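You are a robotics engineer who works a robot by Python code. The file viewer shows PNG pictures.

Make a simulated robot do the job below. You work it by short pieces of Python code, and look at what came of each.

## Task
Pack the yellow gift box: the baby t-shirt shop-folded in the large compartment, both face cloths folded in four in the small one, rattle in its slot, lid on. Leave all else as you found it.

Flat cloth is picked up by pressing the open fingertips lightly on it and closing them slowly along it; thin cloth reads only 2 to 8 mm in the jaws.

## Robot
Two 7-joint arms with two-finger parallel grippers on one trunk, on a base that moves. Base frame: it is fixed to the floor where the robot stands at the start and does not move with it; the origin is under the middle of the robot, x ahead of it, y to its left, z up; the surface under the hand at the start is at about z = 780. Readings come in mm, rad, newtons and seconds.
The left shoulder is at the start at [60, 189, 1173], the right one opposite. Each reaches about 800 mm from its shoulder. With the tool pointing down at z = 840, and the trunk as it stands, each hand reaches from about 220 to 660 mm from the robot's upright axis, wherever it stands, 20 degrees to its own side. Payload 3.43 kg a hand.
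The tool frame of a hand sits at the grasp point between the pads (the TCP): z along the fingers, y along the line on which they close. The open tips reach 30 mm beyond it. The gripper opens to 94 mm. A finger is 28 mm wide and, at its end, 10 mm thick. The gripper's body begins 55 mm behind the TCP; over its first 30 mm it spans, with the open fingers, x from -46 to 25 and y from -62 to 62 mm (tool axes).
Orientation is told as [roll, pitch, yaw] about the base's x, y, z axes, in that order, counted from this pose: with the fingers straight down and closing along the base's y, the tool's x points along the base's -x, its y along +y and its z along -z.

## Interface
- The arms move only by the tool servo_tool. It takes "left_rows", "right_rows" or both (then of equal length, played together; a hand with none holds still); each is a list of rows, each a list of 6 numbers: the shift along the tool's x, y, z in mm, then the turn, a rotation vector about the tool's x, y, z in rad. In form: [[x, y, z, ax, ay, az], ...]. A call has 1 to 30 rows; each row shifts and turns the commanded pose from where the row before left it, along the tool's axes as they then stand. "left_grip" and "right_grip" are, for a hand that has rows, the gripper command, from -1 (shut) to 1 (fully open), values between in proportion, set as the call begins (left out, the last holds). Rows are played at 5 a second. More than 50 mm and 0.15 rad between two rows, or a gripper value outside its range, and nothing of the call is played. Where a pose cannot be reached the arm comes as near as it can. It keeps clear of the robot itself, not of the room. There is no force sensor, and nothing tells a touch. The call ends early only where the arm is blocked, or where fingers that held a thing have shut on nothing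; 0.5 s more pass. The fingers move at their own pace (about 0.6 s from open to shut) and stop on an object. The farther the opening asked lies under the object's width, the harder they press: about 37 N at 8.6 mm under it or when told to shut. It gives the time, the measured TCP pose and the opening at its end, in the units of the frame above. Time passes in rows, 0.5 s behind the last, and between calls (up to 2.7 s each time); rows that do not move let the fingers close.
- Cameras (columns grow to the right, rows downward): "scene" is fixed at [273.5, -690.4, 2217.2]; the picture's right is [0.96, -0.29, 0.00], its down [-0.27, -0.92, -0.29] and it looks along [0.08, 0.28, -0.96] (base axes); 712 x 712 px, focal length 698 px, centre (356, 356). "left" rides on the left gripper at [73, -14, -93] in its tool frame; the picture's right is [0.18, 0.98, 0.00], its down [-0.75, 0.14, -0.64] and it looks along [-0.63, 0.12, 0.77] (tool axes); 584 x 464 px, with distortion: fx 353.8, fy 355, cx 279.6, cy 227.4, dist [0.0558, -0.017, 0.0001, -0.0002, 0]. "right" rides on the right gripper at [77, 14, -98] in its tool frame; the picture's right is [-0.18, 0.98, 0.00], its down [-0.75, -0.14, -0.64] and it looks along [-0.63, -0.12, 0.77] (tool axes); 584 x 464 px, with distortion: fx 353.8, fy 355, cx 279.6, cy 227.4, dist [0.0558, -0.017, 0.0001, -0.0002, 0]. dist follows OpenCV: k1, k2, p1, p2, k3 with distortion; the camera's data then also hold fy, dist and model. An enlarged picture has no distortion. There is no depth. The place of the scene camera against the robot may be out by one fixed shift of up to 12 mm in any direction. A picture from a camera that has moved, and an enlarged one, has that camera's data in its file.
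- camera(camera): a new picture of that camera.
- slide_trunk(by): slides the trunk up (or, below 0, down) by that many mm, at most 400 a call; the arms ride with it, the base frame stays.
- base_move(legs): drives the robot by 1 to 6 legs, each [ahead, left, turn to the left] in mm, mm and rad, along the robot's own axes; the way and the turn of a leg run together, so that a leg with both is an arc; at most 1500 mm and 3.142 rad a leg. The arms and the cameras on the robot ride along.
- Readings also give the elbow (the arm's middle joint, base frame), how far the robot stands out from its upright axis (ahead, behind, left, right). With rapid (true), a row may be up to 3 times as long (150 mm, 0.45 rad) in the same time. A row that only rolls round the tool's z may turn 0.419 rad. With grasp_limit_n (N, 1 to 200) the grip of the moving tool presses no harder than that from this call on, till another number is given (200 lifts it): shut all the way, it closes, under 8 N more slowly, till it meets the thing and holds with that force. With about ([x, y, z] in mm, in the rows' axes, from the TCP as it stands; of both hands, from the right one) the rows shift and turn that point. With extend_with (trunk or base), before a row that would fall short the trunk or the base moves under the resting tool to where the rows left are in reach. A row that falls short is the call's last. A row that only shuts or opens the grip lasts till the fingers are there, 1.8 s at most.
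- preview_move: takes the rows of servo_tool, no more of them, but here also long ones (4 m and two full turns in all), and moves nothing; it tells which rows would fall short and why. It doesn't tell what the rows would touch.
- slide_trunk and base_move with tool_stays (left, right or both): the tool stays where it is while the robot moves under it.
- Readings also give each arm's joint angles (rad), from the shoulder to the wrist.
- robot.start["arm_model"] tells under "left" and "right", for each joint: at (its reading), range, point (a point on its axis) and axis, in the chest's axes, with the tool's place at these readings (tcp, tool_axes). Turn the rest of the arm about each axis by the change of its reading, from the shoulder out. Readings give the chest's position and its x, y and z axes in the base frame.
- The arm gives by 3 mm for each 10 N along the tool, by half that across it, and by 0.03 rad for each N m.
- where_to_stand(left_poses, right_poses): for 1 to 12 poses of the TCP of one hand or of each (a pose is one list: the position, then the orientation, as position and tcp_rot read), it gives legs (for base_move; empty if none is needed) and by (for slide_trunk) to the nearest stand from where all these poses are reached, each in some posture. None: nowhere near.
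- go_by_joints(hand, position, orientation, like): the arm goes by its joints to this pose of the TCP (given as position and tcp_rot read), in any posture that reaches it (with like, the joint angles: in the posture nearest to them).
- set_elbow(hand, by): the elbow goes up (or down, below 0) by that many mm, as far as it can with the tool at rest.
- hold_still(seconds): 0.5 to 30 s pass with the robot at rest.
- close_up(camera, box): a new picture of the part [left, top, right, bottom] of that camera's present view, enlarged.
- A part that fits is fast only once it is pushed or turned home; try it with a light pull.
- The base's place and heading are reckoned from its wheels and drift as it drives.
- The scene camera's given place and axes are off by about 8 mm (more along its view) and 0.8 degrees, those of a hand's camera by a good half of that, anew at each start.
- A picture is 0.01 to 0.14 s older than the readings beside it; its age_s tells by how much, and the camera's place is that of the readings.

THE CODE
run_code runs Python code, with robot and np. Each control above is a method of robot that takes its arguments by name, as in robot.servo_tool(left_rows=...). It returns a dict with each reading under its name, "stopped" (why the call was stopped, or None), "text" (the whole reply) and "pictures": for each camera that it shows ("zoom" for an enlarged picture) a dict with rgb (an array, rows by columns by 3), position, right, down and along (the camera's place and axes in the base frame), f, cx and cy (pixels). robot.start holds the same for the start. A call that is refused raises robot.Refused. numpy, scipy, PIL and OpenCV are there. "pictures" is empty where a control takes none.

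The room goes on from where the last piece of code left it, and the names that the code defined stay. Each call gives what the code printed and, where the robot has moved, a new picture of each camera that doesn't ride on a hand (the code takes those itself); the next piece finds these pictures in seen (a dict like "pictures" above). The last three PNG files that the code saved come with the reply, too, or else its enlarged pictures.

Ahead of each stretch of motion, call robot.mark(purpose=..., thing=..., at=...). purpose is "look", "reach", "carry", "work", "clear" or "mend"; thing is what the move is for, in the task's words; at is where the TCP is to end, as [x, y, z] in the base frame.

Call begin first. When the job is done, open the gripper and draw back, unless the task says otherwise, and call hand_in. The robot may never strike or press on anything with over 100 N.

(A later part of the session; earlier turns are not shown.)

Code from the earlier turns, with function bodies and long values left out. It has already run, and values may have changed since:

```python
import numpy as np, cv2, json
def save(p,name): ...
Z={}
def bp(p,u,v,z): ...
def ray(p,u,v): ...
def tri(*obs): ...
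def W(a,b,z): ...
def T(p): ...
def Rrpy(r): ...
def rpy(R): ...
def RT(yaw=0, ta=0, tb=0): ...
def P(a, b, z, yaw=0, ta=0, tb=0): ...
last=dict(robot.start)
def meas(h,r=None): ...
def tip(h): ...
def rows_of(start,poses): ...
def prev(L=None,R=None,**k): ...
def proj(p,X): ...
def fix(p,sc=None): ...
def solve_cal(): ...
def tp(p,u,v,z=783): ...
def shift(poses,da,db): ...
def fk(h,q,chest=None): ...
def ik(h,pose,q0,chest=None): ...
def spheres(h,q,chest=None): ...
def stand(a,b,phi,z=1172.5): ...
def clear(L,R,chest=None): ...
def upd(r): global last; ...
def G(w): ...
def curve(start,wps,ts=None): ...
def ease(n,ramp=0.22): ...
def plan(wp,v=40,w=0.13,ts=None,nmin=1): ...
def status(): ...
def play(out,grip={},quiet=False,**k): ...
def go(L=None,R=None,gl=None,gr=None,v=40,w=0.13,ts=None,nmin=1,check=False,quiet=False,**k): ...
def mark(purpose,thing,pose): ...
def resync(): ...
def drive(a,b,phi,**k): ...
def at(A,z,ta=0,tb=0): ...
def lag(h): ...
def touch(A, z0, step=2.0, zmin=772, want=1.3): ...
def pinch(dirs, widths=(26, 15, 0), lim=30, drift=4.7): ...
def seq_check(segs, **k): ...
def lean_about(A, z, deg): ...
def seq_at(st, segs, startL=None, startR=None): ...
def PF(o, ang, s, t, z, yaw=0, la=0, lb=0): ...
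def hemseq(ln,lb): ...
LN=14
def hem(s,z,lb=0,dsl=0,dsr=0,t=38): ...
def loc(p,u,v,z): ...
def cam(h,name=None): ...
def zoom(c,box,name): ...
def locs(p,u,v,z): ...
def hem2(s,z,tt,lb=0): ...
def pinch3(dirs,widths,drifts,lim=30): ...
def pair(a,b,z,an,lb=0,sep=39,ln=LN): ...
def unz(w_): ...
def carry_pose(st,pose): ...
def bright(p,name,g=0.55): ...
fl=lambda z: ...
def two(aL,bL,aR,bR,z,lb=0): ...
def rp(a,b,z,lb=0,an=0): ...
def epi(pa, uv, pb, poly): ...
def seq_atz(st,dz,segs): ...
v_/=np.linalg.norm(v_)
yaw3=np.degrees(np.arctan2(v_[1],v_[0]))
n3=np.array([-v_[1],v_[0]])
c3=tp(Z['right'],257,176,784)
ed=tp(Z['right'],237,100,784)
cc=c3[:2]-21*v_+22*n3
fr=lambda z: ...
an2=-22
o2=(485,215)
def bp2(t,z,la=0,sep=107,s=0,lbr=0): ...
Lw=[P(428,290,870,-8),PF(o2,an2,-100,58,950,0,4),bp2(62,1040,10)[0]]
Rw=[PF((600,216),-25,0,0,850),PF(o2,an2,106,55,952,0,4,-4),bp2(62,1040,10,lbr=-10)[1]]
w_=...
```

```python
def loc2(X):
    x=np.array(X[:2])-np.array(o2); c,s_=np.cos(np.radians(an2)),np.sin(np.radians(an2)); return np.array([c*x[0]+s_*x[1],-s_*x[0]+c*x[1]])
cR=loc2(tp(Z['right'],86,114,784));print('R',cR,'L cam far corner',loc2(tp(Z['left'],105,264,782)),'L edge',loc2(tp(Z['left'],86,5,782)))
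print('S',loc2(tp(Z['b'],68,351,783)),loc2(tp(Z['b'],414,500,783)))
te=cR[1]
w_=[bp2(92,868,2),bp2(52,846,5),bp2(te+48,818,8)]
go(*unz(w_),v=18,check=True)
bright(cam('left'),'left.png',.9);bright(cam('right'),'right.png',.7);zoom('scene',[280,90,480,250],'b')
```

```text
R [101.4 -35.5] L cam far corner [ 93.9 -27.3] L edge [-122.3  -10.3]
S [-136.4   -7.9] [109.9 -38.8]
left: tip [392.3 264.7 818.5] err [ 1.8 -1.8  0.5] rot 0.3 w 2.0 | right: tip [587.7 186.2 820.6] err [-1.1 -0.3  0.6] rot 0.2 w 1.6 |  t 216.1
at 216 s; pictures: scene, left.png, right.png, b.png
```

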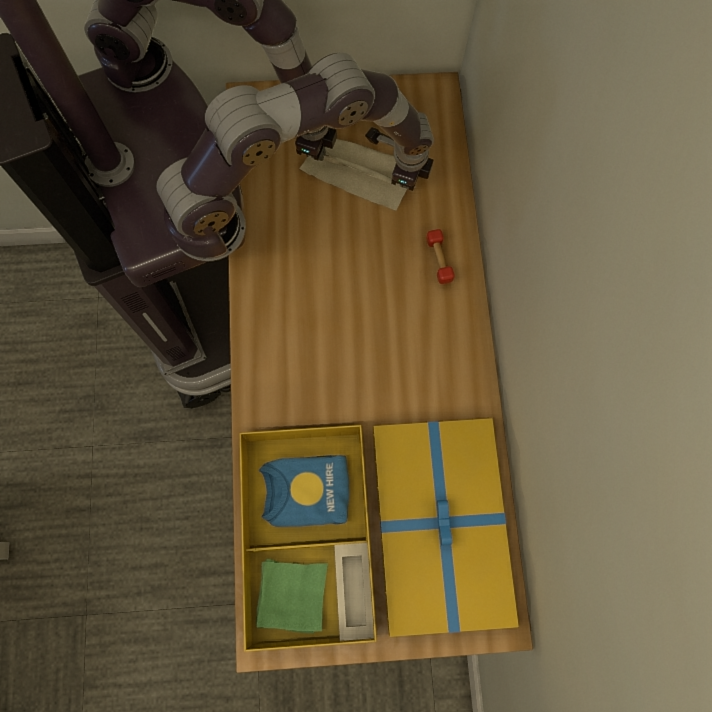

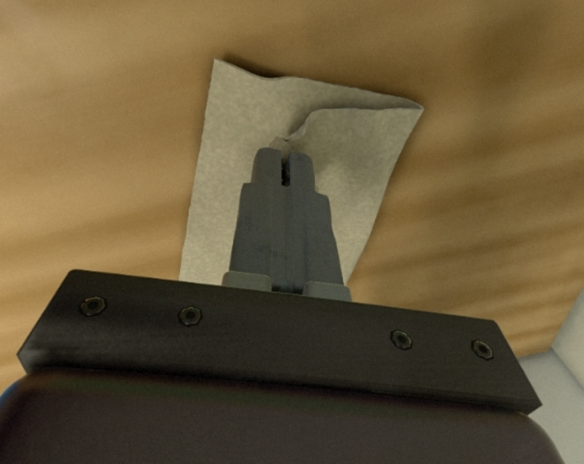

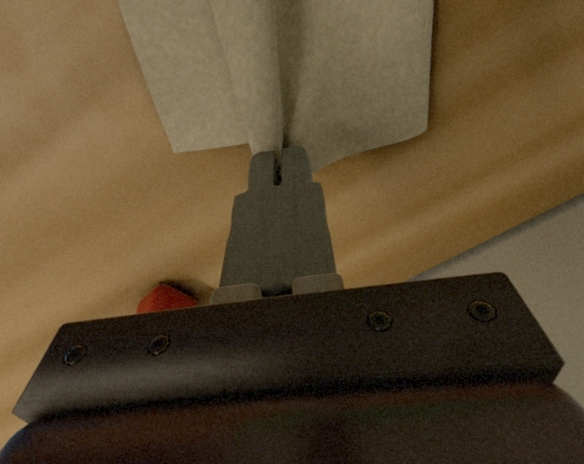

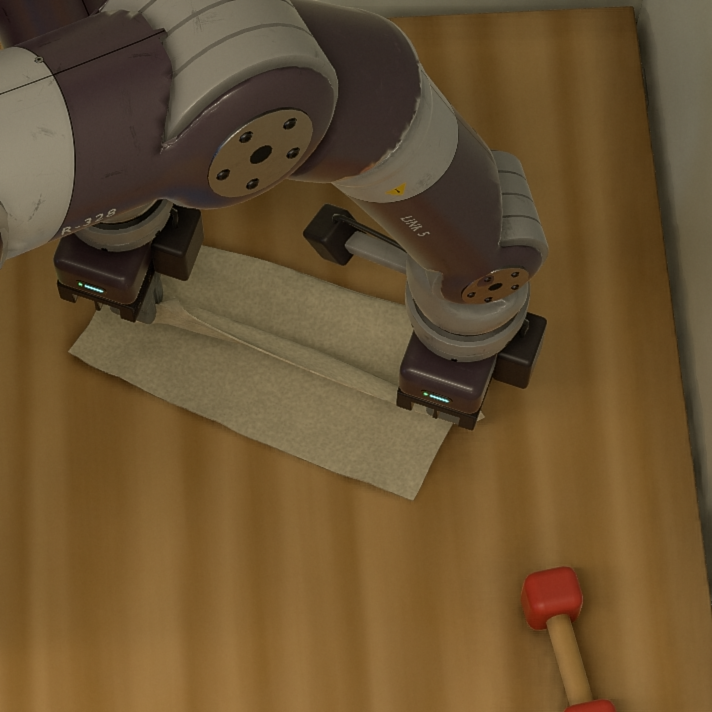

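```python
cL=loc2(tp(Z['left'],215,58,783));cR=loc2(tp(Z['right'],173,153,784));print(cL,cR,'fold',loc2(tp(Z['left'],424,107,788)),loc2(tp(Z['right'],428,128,790)),'held L',loc2(tp(Z['left'],279,136,815)),'held R (scene)',loc2(tp(Z['b'],485,417,820)),loc2(tp(Z['b'],414,500,783)))
sk=np.degrees(np.arctan2(cR[1]-cL[1],cR[0]-cL[0]));print(sk)
l=PF(o2,an2,cL[0]+14,cL[1]+28,793,sk,10);r=PF(o2,an2,cL[0]+14+213,cR[1]+38,795,sk,10)
go([l],[r],v=10,check=True)
bright(cam('left'),'left.png',.9);bright(cam('right'),'right.png',.7);zoom('scene',[280,90,480,250],'b')
```

```text
[-133.   -14.9] [101.4 -39. ] fold [-126.7   80.7] [117.5  86.9] held L [-118.3    9.8] held R (scene) [138.7  11.4] [109.9 -38.8]
-5.858605165357847
left: tip [380.9 270.8 793.8] err [ 1.3 -1.   0.8] rot 0.2 w 2.0 | right: tip [570.6 178.9 796. ] err [-1.  -0.1  1. ] rot 0.3 w 1.6 |  t 217.3
at 217 s; pictures: scene, left.png, right.png, b.png
```

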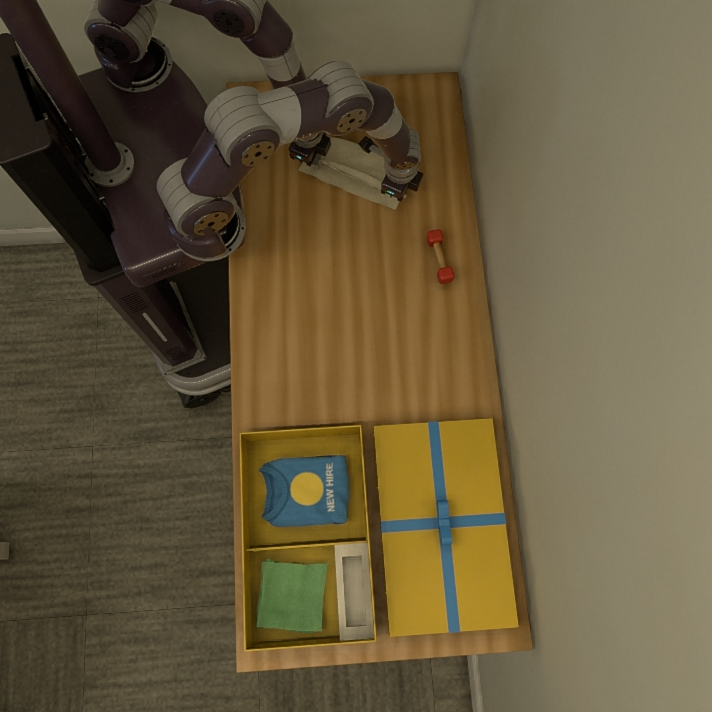

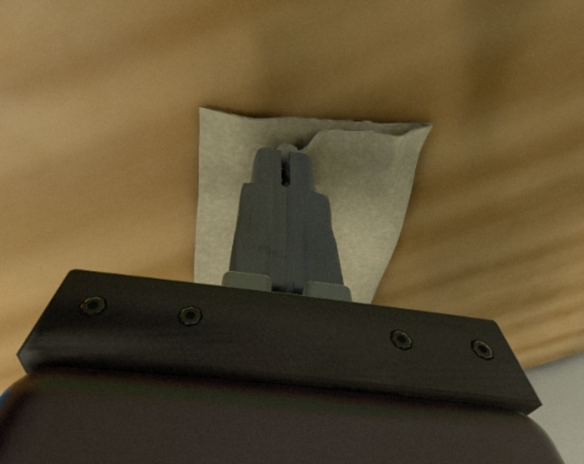

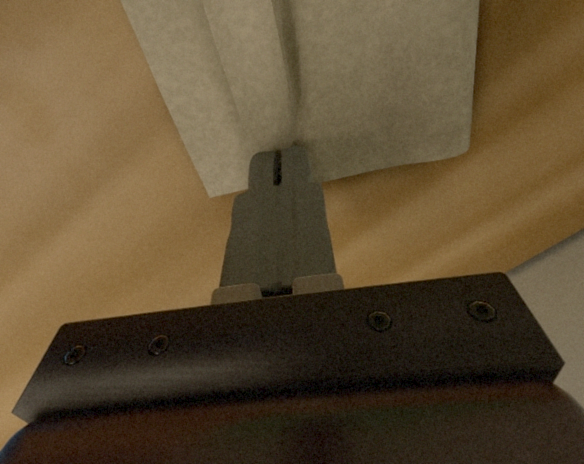

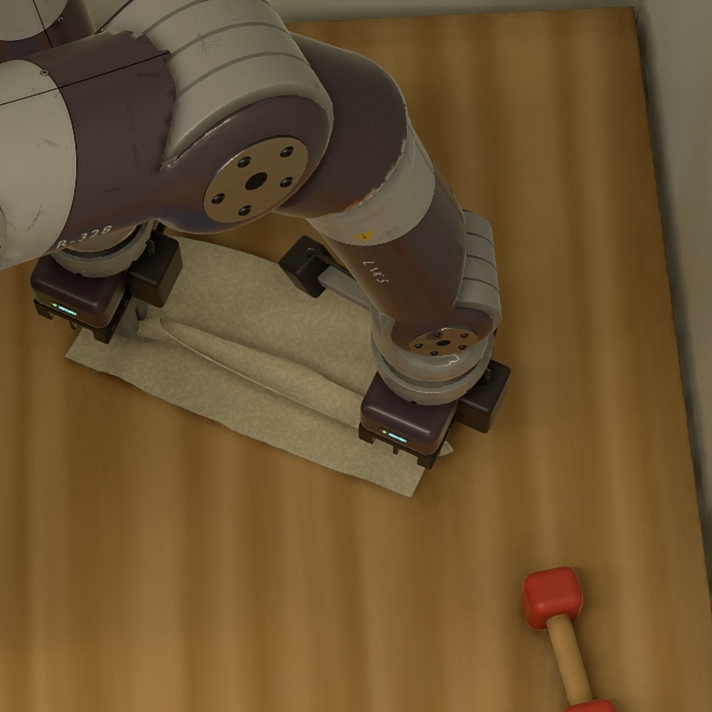

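```python
sL,tL,sR,tR=cL[0]+11,cL[1]+28,cL[0]+11+213,cR[1]+38
mark('clear','beige face cloth',PF(o2,an2,sL,tL-30,830,sk))
go([PF(o2,an2,sL,tL-14,793,sk,4)],[PF(o2,an2,sR,tR-14,795.5,sk,4)],gl=44,gr=44,nmin=3)
bright(cam('left'),'left.png',.9);bright(cam('right'),'right.png',.7);zoom('scene',[280,90,480,250],'b')
```

```text
left: tip [372.2 259.2 793.5] err [ 0.5 -0.7  0.5] rot 0.4 w 44.5 | right: tip [563.3 166.4 795.6] err [-0.5 -0.7  0.1] rot 0.1 w 44.1 |  t 218.3
at 218 s; pictures: scene, left.png, right.png, b.png
```

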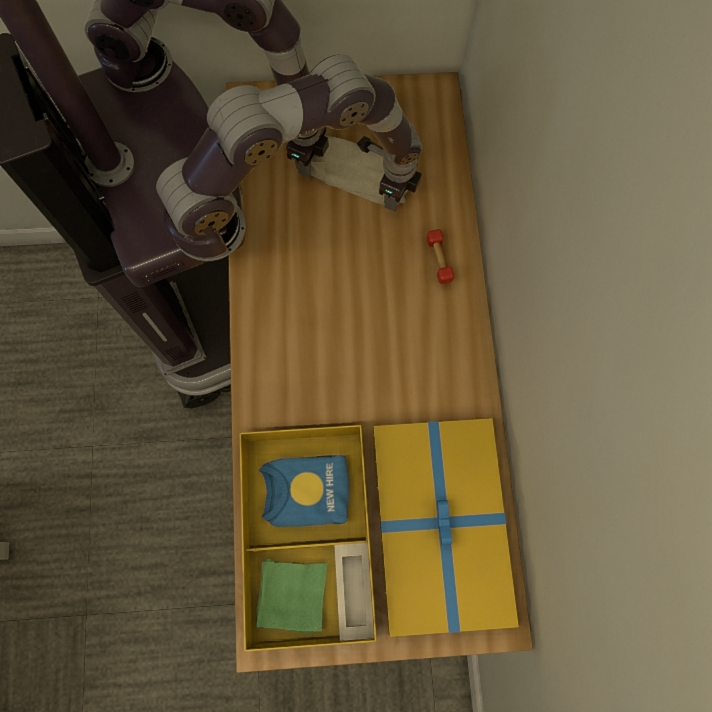

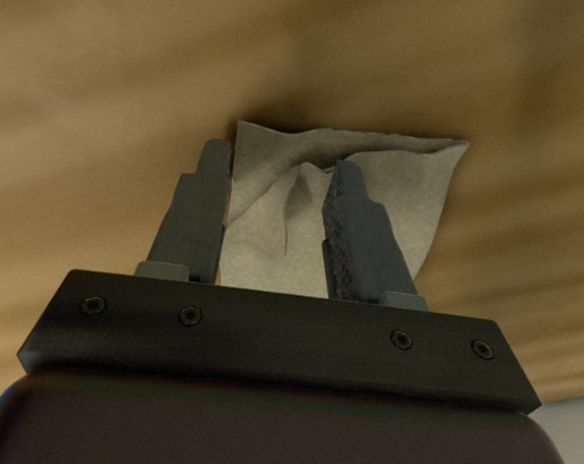

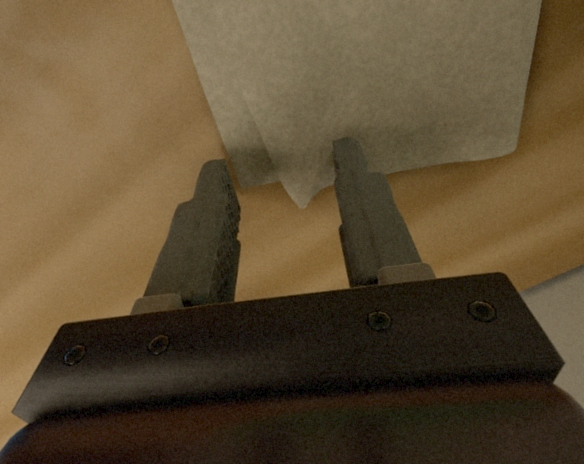

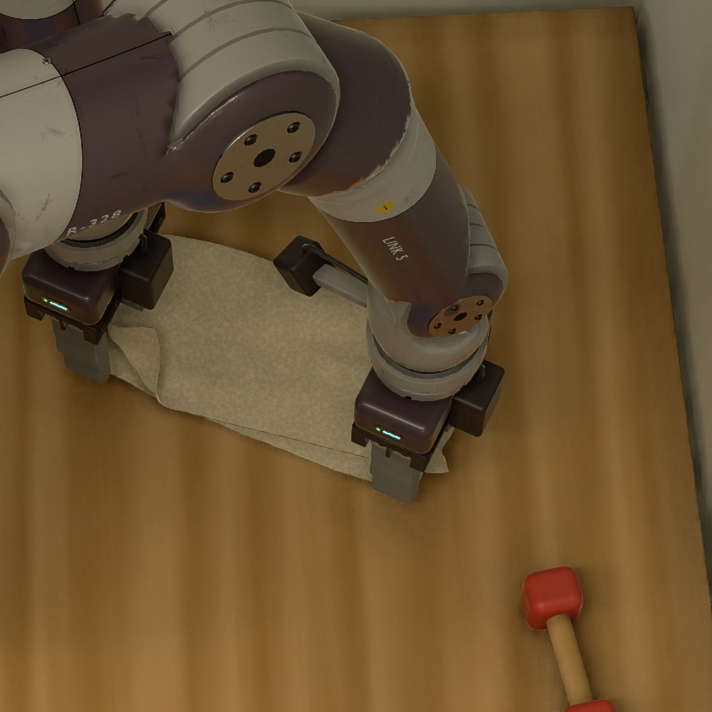

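```python
zoom('left',[190,100,480,310],'a');zoom('scene',[290,140,360,210],'c')
```

```text
at 218 s; pictures: a.png, c.png
```

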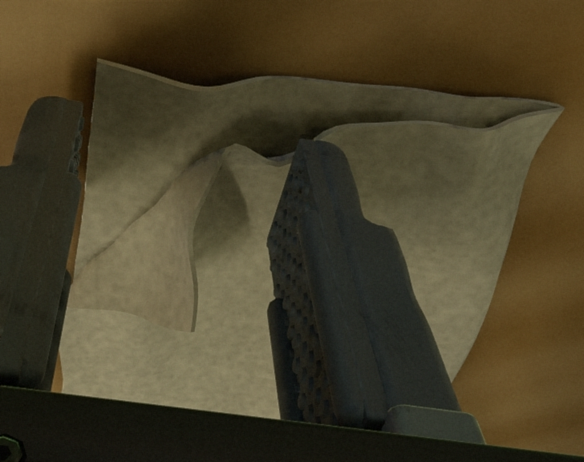

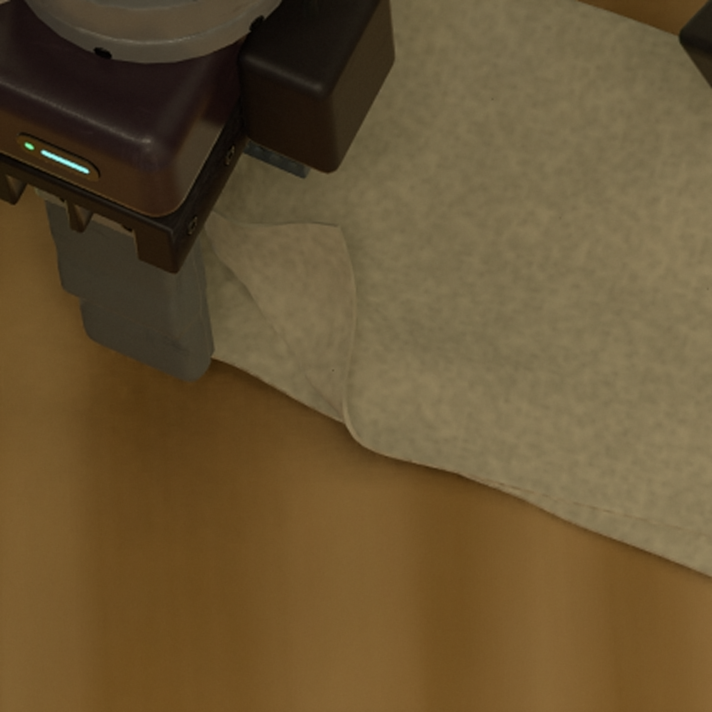

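```python
X,e=tri((Z['a'],193,331),(fix(Z['c']),340,226));print(T(X),loc2(T(X)),e, loc2(tp(Z['a'],193,331,805)),loc2(tp(Z['a'],235,146,790)),loc2(tp(Z['a'],75,275,786)),loc2(tp(Z['a'],97,59,783)),loc2(tp(Z['a'],563,107,788)),loc2(tip('left')))
an3=an2+sk
o3=tp(Z['a'],330,83,784)[:2];print(o3,an3)
def two3(s,z,lb=0,tl=33,tr=-33,ds=0): return PF(o3,an3,s,tl,z,-90,-LN,lb),PF(o3,an3,s+ds,tr,z+1.5,90,LN,lb)
l,r=two3(28,830)
Lw=[PF(o2,an2,sL+14,tL-11,798,sk-10,4),PF(o2,an2,sL+2,tL-38,797,sk-15,5),PF(o2,an2,sL-16,tL-62,797,sk-18,5),PF(o2,an2,sL-12,tL-50,845,sk-35,0),PF(o3,an3,20,50,865,-70,-8),l]
Rw=[PF(o2,an2,sR,tR-24,800,sk,2),PF(o2,an2,sR,tR-32,820,sk,0),PF(o2,an2,sR-5,tR-45,850,sk+15,0),PF(o2,an2,sR-40,tR-70,870,sk+45,3),PF(o3,an3,90,-85,870,75,10),r]
ts=[0,.1,.21,.33,.52,.76,1]
go(Lw,Rw,ts=ts,v=30,w=.145,check='only')
```

```text
[410.3 253.7 805.5] [-83.8   7.9] [4.646281840948302, 4.646281840948361] [-86.6   3.7] [-123.7    9.9] [-85.7 -22.3] [-137.4  -17.7] [-134.2   76.2] [-121.1   -1.3]
[370.3 291.9] -27.858605165357847
29 rows every row is in reach [(54, 0, 0), (44, 0, 0), (54, 0, 0), (73, 0, 0), (56, 0, 0), (64, 0, 0), (60, 0, 0), (67, 0, 0), (45, 0, 0), (27, 0, 0), (24, 0, 0)]
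at 218 s; pictures: scene
```

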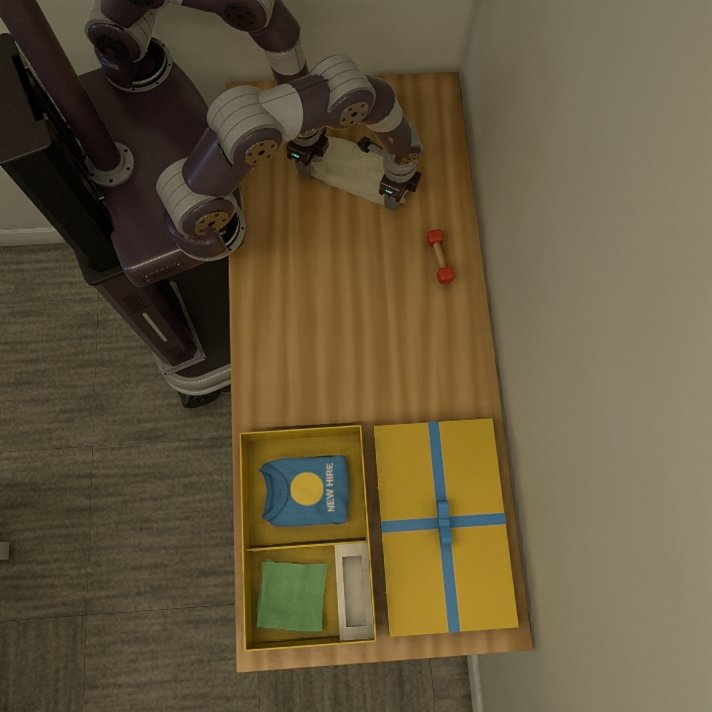

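```python
l,r=two3(28,850)
Lw=[PF(o2,an2,-90,-2,798,sk-22,4),PF(o2,an2,-110,-22,797,sk-25,5),PF(o2,an2,-134,-46,797,sk-25,5),PF(o2,an2,-134,-40,845,sk-40,0),PF(o3,an3,20,50,870,-72,-8),l]
ts=[0,.13,.23,.35,.53,.77,1]
mark('work','beige face cloth',Lw[2])
go(Lw,Rw[:-1]+[r],ts=ts,v=30,w=.145,check=True)
bright(cam('left'),'left.png',.9);bright(cam('right'),'right.png',.7);zoom('scene',[280,100,440,240],'b')
```

```text
left: tip [410.4 306.4 850.2] err [-0.1 -1.6  0.2] rot 0.2 w 44.5 | right: tip [379.1 249.2 851.3] err [-0.5 -0.4 -0.2] rot 0.1 w 44.1 |  t 225.8
at 226 s; pictures: scene, left.png, right.png, b.png
```

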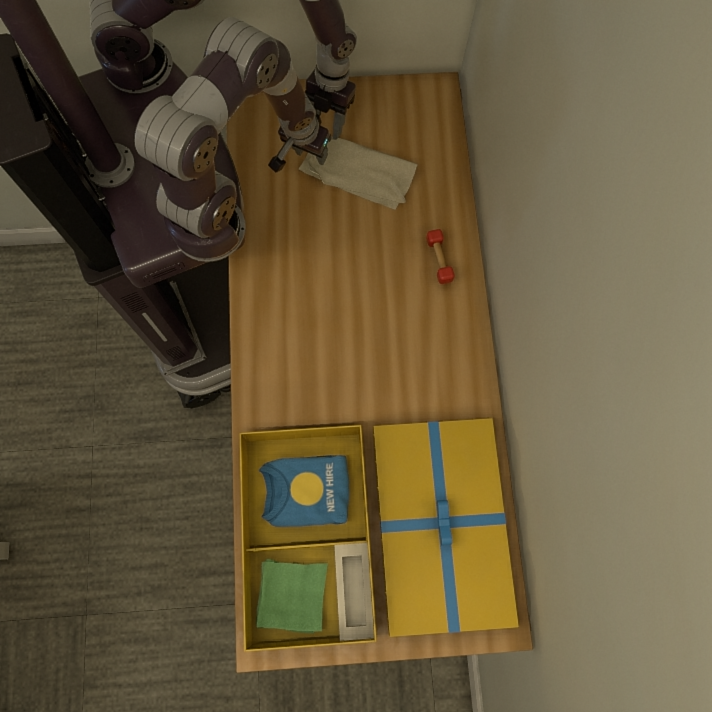

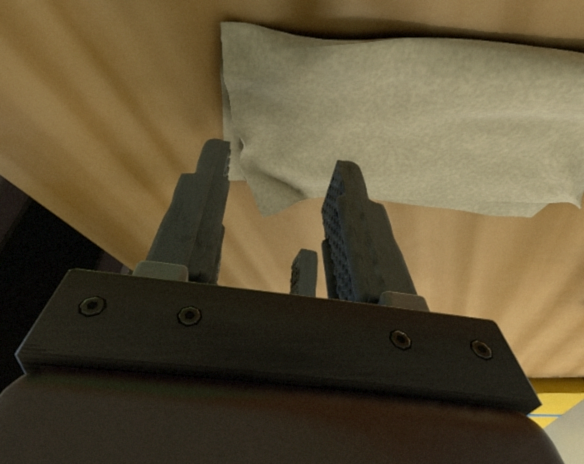

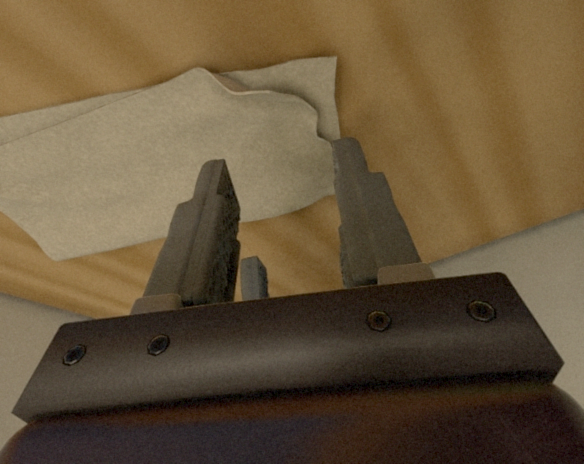

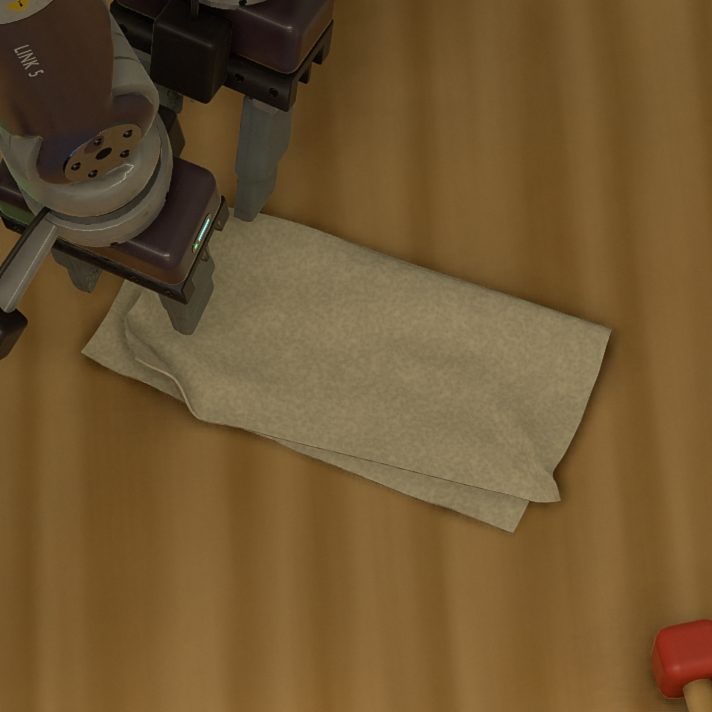

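```python
bright(zoom('right',[170,30,370,190],'a'),'a.png',.75);zoom('scene',[290,145,350,205],'c');zoom('left',[190,10,400,230],'d')
```

```text
at 226 s; pictures: a.png, c.png, d.png
```

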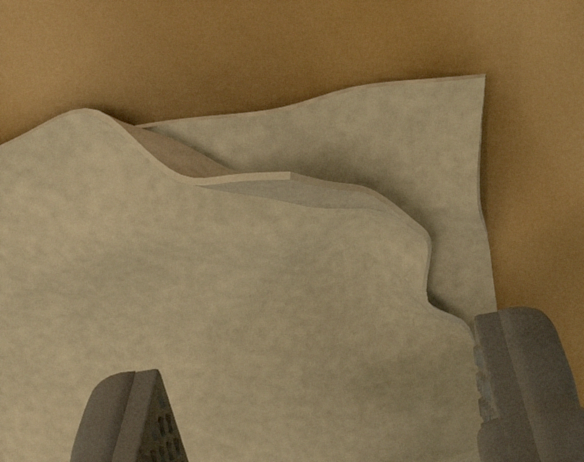

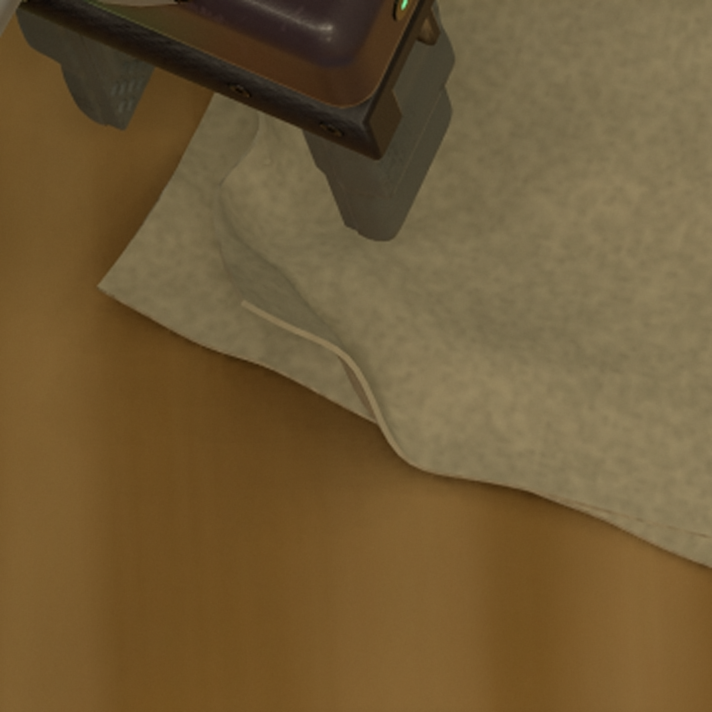

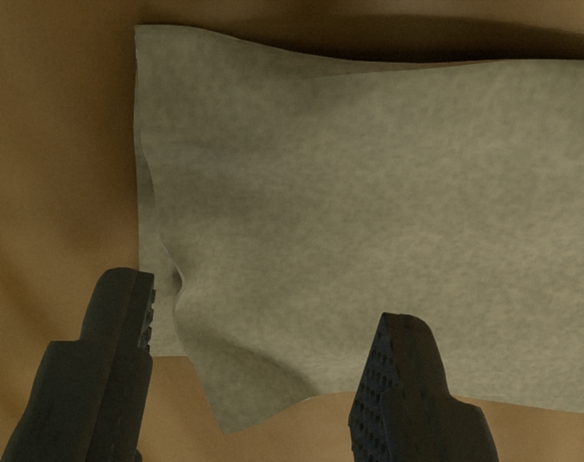

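```python
def loc3(X):
    x=np.array(X[:2])-np.array(o3); c,s_=np.cos(np.radians(an3)),np.sin(np.radians(an3)); return np.array([c*x[0]+s_*x[1],-s_*x[0]+c*x[1]])
for uv,z in [((136,25),785),((136,130),784),((160,220),788),((178,280),792),((190,357),782),((584,60),790)]: print('L',uv,loc3(tp(Z['d'],*uv,z)))
for uv,z in [((485,74),785),((495,300),784),((430,300),790),((428,235),792),((85,108),790),((290,175),808)]: print('R',uv,loc3(tp(Z['a'],*uv,z)))
for uv,z in [((53,260),786),((335,195),786)]: print('R',uv,loc3(tp(Z['right'],*uv,z)))
for uv,z in [((82,352),783),((612,329),786),((560,501),786),((555,470),786),((513,532),783),((300,223),786)]: print('S',uv,loc3(tp(Z['b'],*uv,z)))
```

```text
L (136, 25) [-2.3 51.6]
L (136, 130) [-1.2 27.2]
L (160, 220) [6.5 6. ]
L (178, 280) [13.1 -9.3]
L (190, 357) [ 19.6 -49.1]
L (584, 60) [90.1 65.6]
R (485, 74) [ -3.1 -42.1]
R (495, 300) [-2.7  7.9]
R (430, 300) [10.9 -0.1]
R (428, 235) [  9.9 -17.1]
R (85, 108) [ 64.  -52.8]
R (290, 175) [ 31.  -44.9]
R (53, 260) [249.7  90.3]
R (335, 195) [ 3.2 60.8]
S (82, 352) [  1.6 -38. ]
S (612, 329) [248.6  87.3]
S (560, 501) [263.1 -15.9]
S (555, 470) [253.8  -0.7]
S (513, 532) [247.7 -40.6]
S (300, 223) [74.1 77.5]
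at 226 s; pictures: none, as the robot has not moved
```

```python
S5=(75,-145,27)
park=P(380,190,960,27)
seq_at(S5,[([park],[P(430,0,1010,40),P(380,-400,1010,10),P(318,-720,1000,0),P(318,-720,905,0),P(318,-610,810,0),P(318,-610,920,0)]),
(None,[P(520,-250,930,60),P(666,30,880,100),P(666,30,785,100),P(640,0,930,100),P(433,-655,930,90),P(433,-655,810,90),P(433,-655,930,90)]),
(None,[P(605,-550,900,90),P(605,-550,830,90),P(605,-550,930,90),P(345,-550,930,90),P(345,-550,880,90)])])
```

```text
30 every row is in reach
[21, 11, 42, 174, 239, 260, 261, 261, 261, 261, 261, 261, 261, 261, 261, 203, 189, 193, 261, 261, 261, 261, 261, 261, 261, 261, 261, 261, 261, 261]
at 226 s; pictures: scene
```

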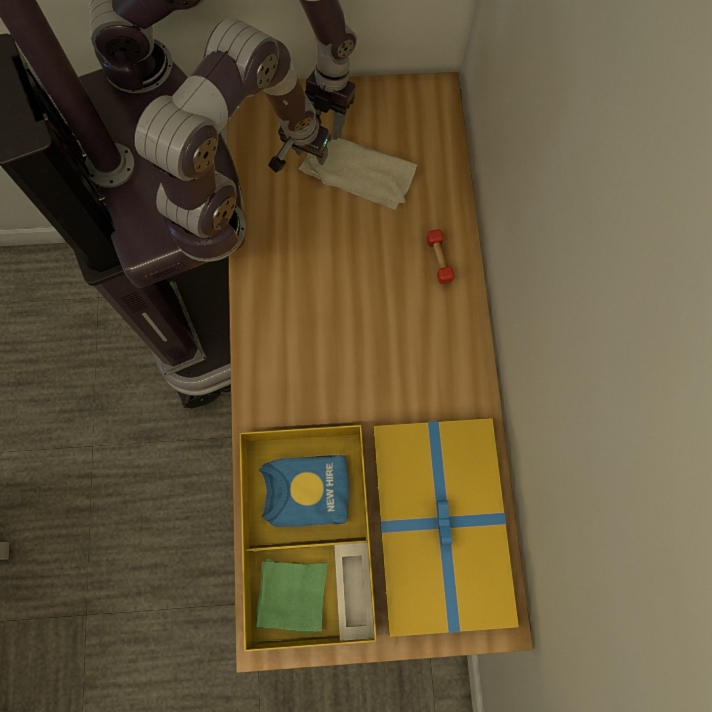

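```python
fr=lambda z:PF(o3,an3,131,17,z,94)
mark('reach','beige face cloth',fr(785))
go([P(385,335,895,-100),P(350,345,930,-75)],[PF(o3,an3,105,5,845,93,4),fr(815)],gr=40,v=30,check=True)
bright(cam('right'),'a.png',.75)
go(R=[fr(787.5)],v=14)
zz=touch({'right':fr},787.5,step=3.3,want=2.6,zmin=776)
bright(cam('right'),'right.png',.75)
```

```text
left: tip [349.8 344.3 930.5] err [-0.2 -0.7  0.5] rot 0.0 w 44.5 | right: tip [493.9 245.1 814.9] err [-0.1 -0.7 -0.1] rot 0.2 w 40.2 |  t 228.0
left: tip [350.2 344.4 930.2] err [ 0.3 -0.6  0.2] rot 0.2 w 44.5 | right: tip [493.6 244.9 786.8] err [-0.4 -0.9 -0.7] rot 0.2 w 40.2 |  t 228.7
{'right': (784.2, np.float64(784.1), -0.1)}
{'right': (780.9000000000001, np.float64(783.4), 2.5)}
at 230 s; pictures: scene, a.png, right.png
```

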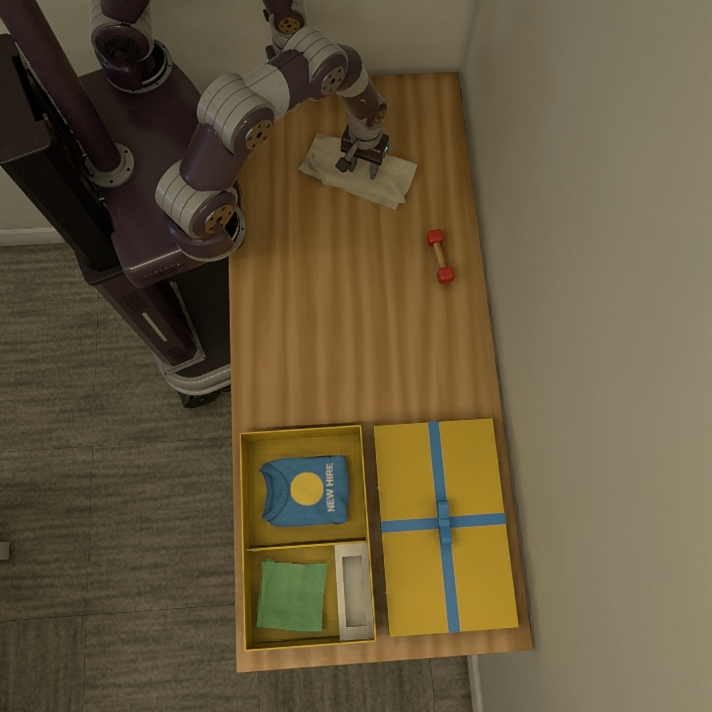

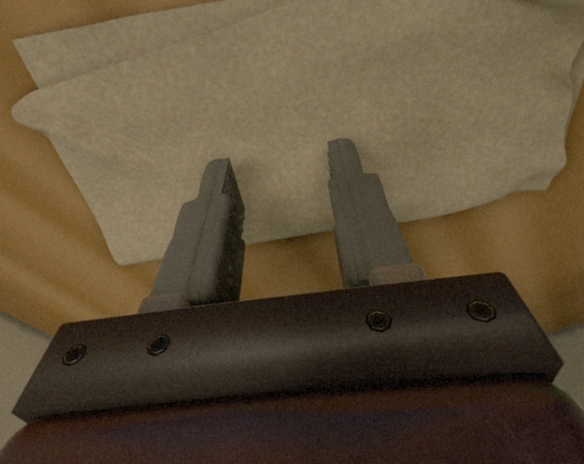

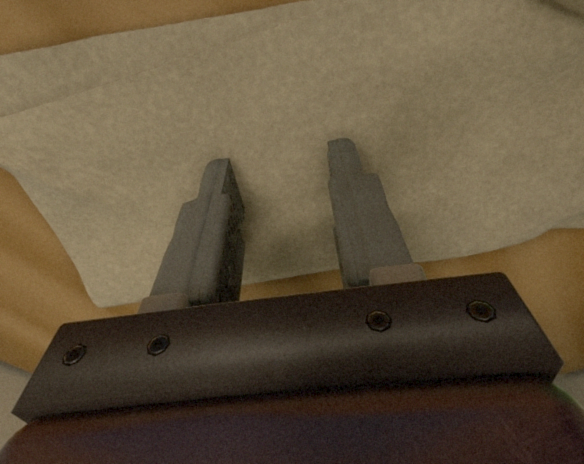

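```python
play({'right':[fr(779.8)]},quiet=True)
pinch({'right':(1,0)},widths=(28,16,0),drift=0,lim=35)
bright(cam('right'),'a.png',.75)
if last['right_gripper_width']>2.2:
    mark('work','beige face cloth',fr(960))
    go(R=[fr(860),PF(o3,an3,131,17,935,94)],v=20,check=True)
    bright(cam('right'),'right.png',.75);zoom('scene',[320,100,440,220],'b')
```

```text
left: tip [349.4 343.8 930.3] err [-0.5 -1.2  0.3] rot 0.2 w 44.5 | right: tip [494.1 245.1 783.5] err [-0.1 -0.7  3.7] rot 0.4 w 28.1 |  t 231.0
left: tip [349.3 343.7 930.4] err [-0.6 -1.3  0.4] rot 0.2 w 44.5 | right: tip [494.1 245.6 783.6] err [-0.1 -0.1  3.8] rot 0.4 w 15.6 |  t 232.0
left: tip [349.3 343.8 930.5] err [-0.6 -1.2  0.5] rot 0.2 w 44.5 | right: tip [494.2 245.7 783.5] err [0.1 0.  3.7] rot 0.2 w 3.1 |  t 233.2
left: tip [349.6 343.7 930.4] err [-0.3 -1.3  0.4] rot 0.2 w 44.5 | right: tip [493.9 245.  935.2] err [-0.1 -0.6  0.2] rot 0.2 w 3.1 |  t 235.6
at 236 s; pictures: scene, a.png, right.png, b.png
```

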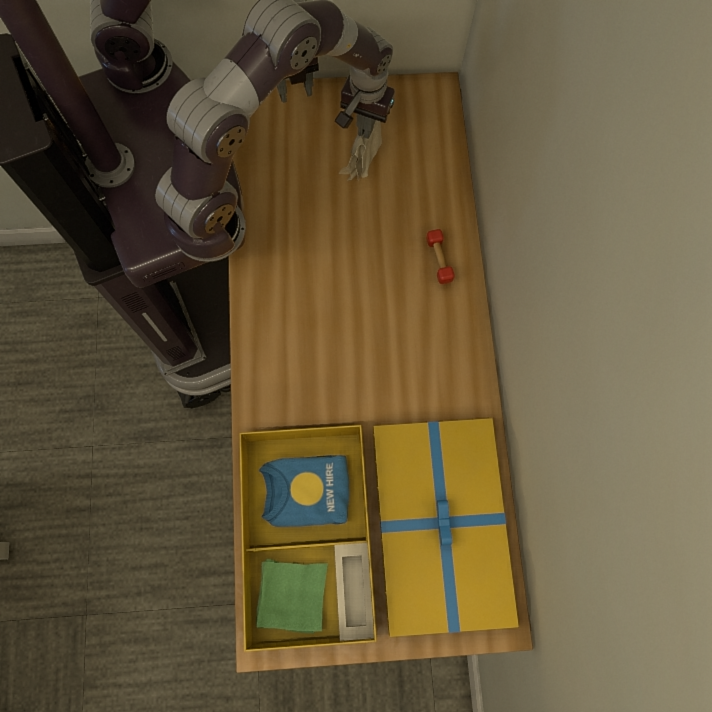

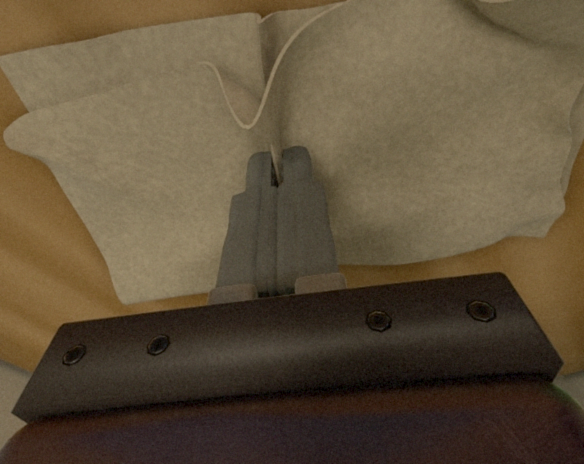

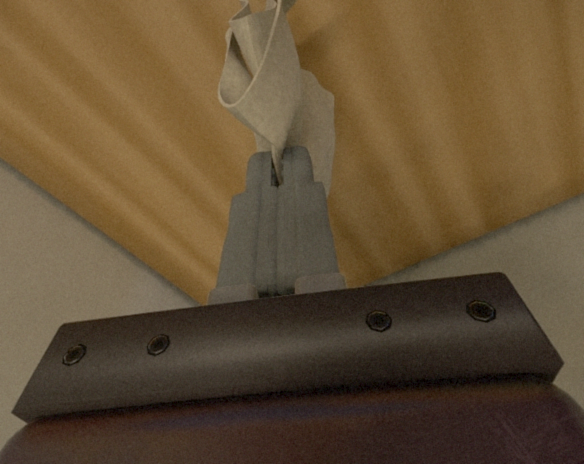

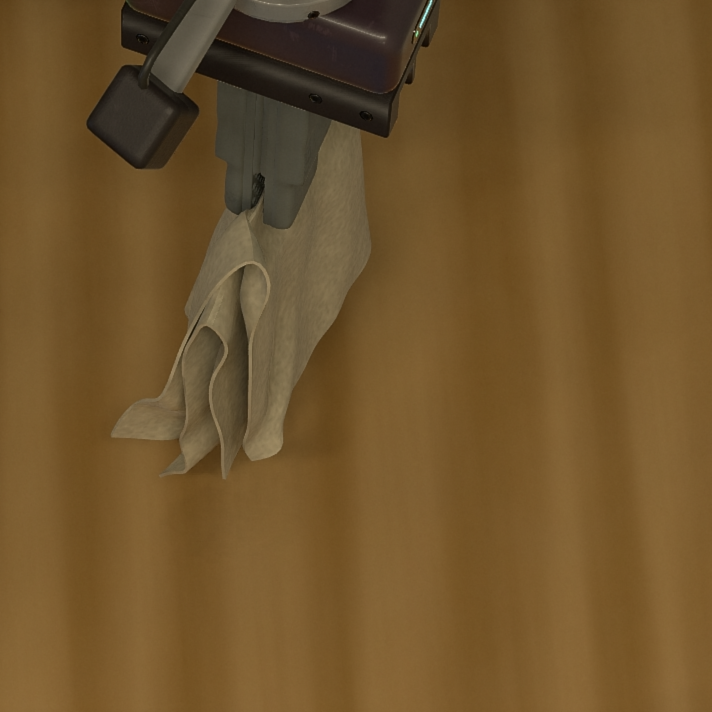

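```python
mark('carry','beige face cloth',P(368,-655,812,90))
go(R=[P(490,170,1005,72)],v=30,check=True)
drive(*S5)
go(R=[P(440,-380,1008,84),P(300,-655,1005,90)],v=34,check=True)
bright(cam('right'),'right.png',.7);zoom('scene',[225,500,405,680],'a')
```

```text
left: tip [350.1 343.6 930.4] err [ 0.1 -1.4  0.4] rot 0.2 w 44.5 | right: tip [ 489.8  168.6 1005.2] err [-0.3 -1.3  0.2] rot 0.2 w 3.1 |  t 238.3
base [  73.8 -142.6    0. ] 26.880170201192087 None
left: tip [333.  104.7 931. ] err [-0.2 -0.4  0.2] rot 0.0 w 44.5 | right: tip [ 299.5 -654.5 1005.3] err [-0.5  0.5  0.3] rot 0.1 w 3.1 |  t 246.8
at 247 s; pictures: scene, right.png, a.png
```

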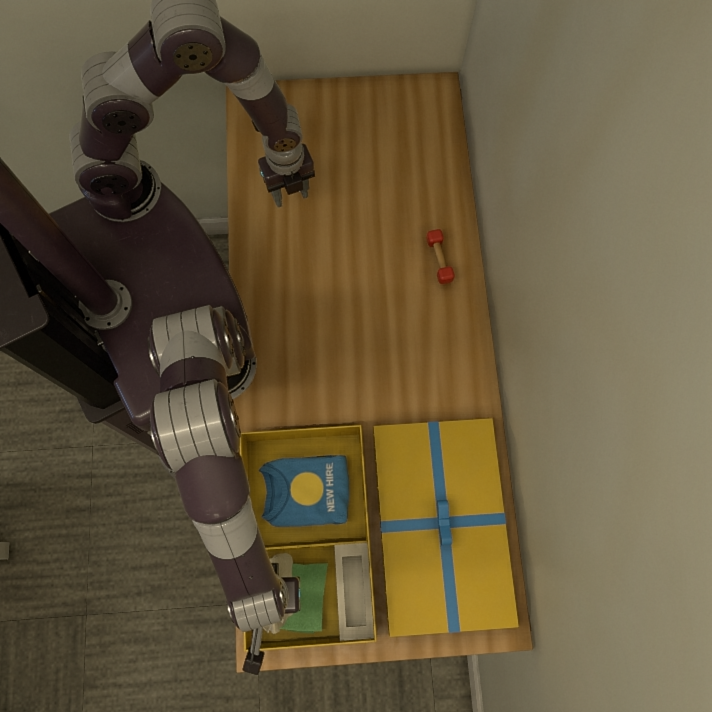

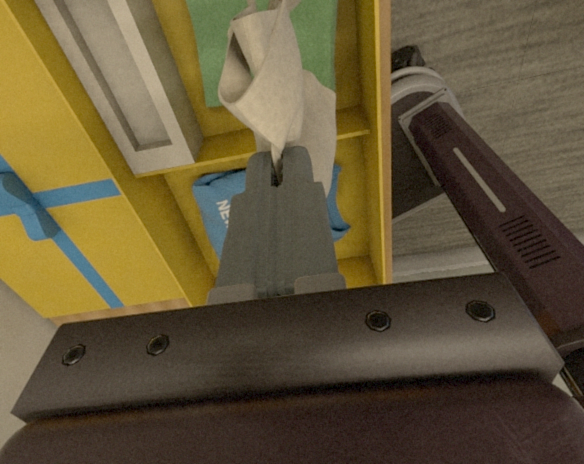

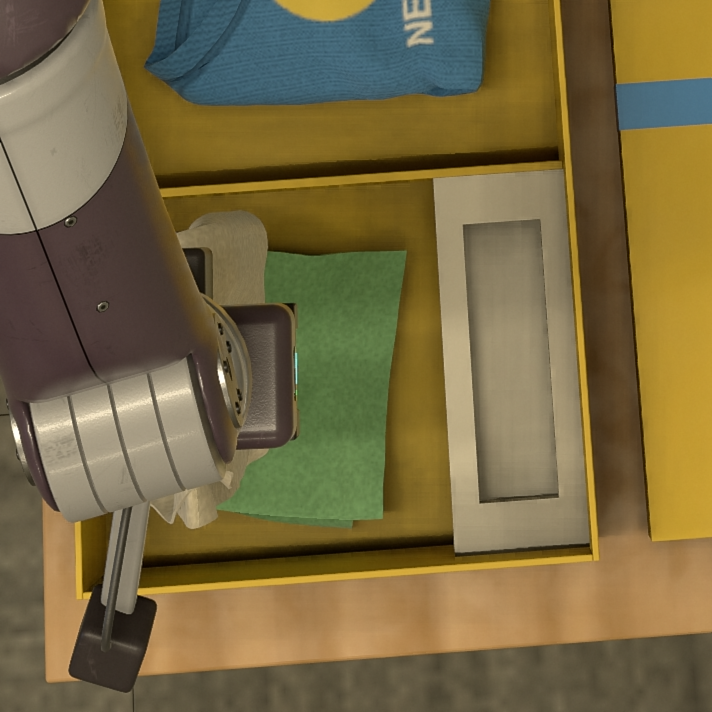

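```python
Z['r10']=Z['right']
for uv,z in [((369,131),841),((361,107),784),((135,177),841),((195,165),841),((389,0),870),((391,285),870),((172,143),836),((136,149),836),((207,105),795)]: print('R',uv,tp(Z['right'],*uv,z))
for uv,z in [((235,210),915),((200,528),905),((172,524),905),((406,251),795)]: print('S',uv,tp(Z['a'],*uv,z))
```

```text
R (369, 131) [ 236.2 -583.7  841. ]
R (361, 107) [ 233.6 -581.9  784. ]
R (135, 177) [ 458.  -577.3  841. ]
R (195, 165) [ 397.3 -579.6  841. ]
R (389, 0) [ 227.5 -683.   870. ]
R (391, 285) [ 221.8 -408.8  870. ]
R (172, 143) [ 412.  -602.3  836. ]
R (136, 149) [ 446.6 -602.4  836. ]
R (207, 105) [ 381.  -615.9  795. ]
S (235, 210) [ 304.1 -599.9  915. ]
S (200, 528) [ 283.  -734.5  905. ]
S (172, 524) [ 270.7 -732.   905. ]
S (406, 251) [ 376.6 -623.   795. ]
at 247 s; pictures: none, as the robot has not moved
```

```python
b_=-661
go(R=[rp(278,b_,965),rp(256,b_,925),rp(257,b_,903,2),rp(298,b_,894,6),rp(331,b_,868,8),rp(353,b_,838,8),rp(363,b_,812,7)],v=15,check=True)
bright(cam('right'),'right.png',.6);zoom('scene',[225,500,405,680],'a')
```

```text
left: tip [333.1 104.8 930.9] err [-0.2 -0.2  0.1] rot 0.0 w 44.5 | right: tip [ 362.8 -660.8  813. ] err [-0.1  0.2  1. ] rot 0.3 w 3.1 |  t 252.8
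at 253 s; pictures: scene, right.png, a.png
```

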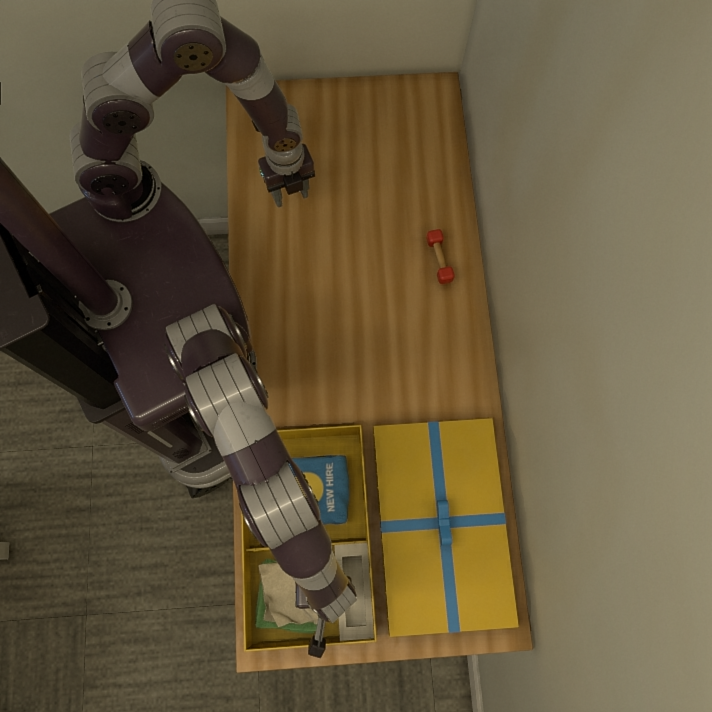

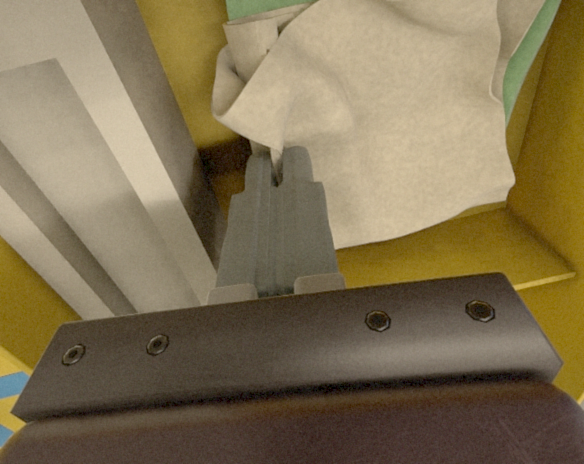

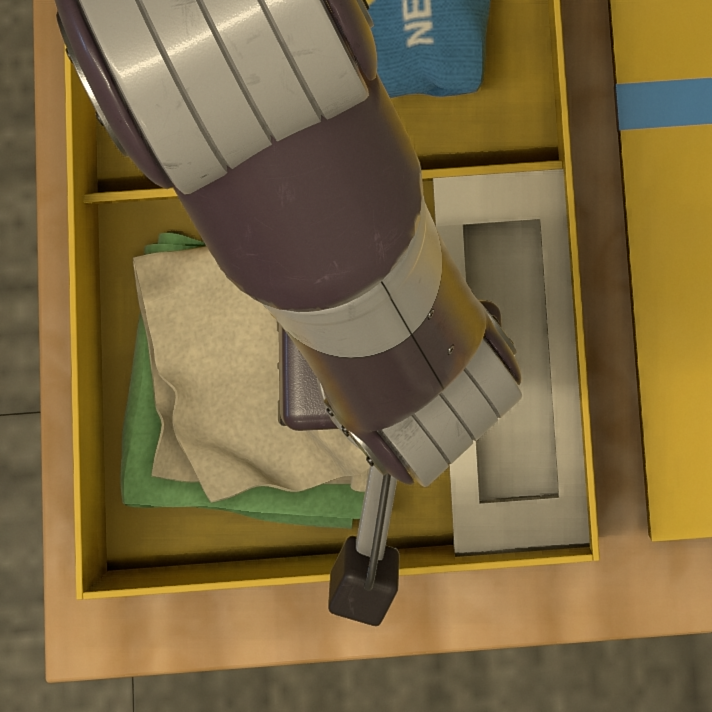

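```python
bright(zoom('right',[200,0,560,200],'b'),'b.png',.7);zoom('scene',[250,570,340,640],'c')
```

```text
at 253 s; pictures: b.png, c.png
```

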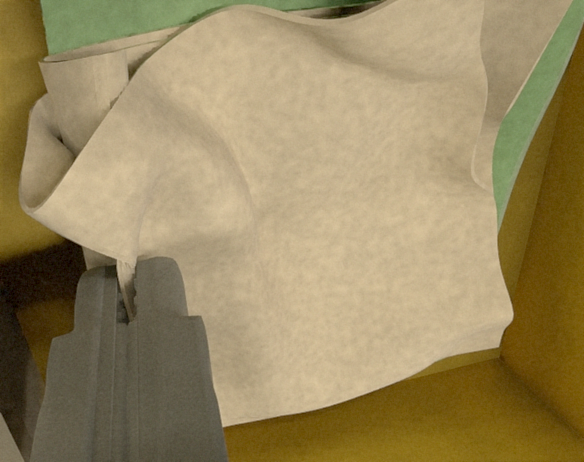

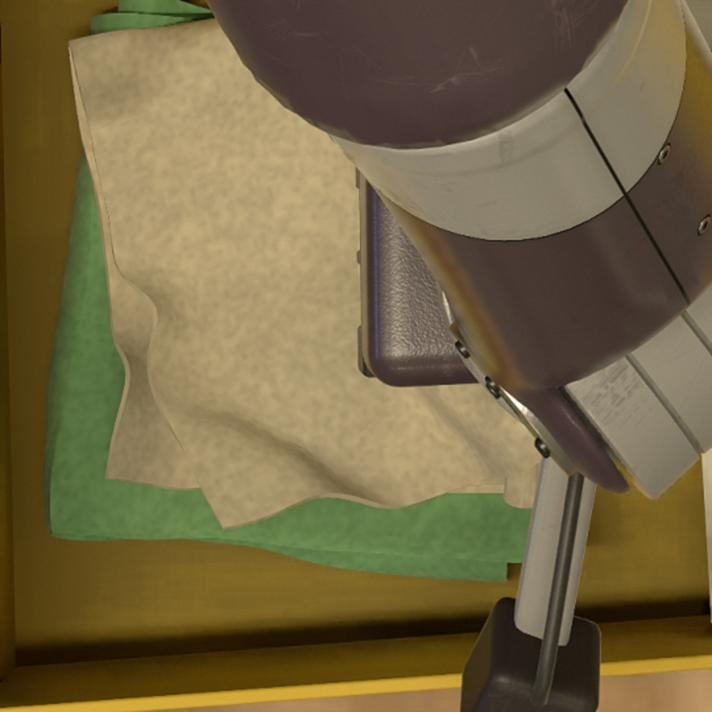

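```python
bright(zoom('right',[205,0,335,100],'b'),'b.png',.7);zoom('scene',[290,605,330,640],'c');bright(zoom('right',[300,0,584,120],'d'),'d.png',.7)
```

```text
at 253 s; pictures: b.png, c.png, d.png
```

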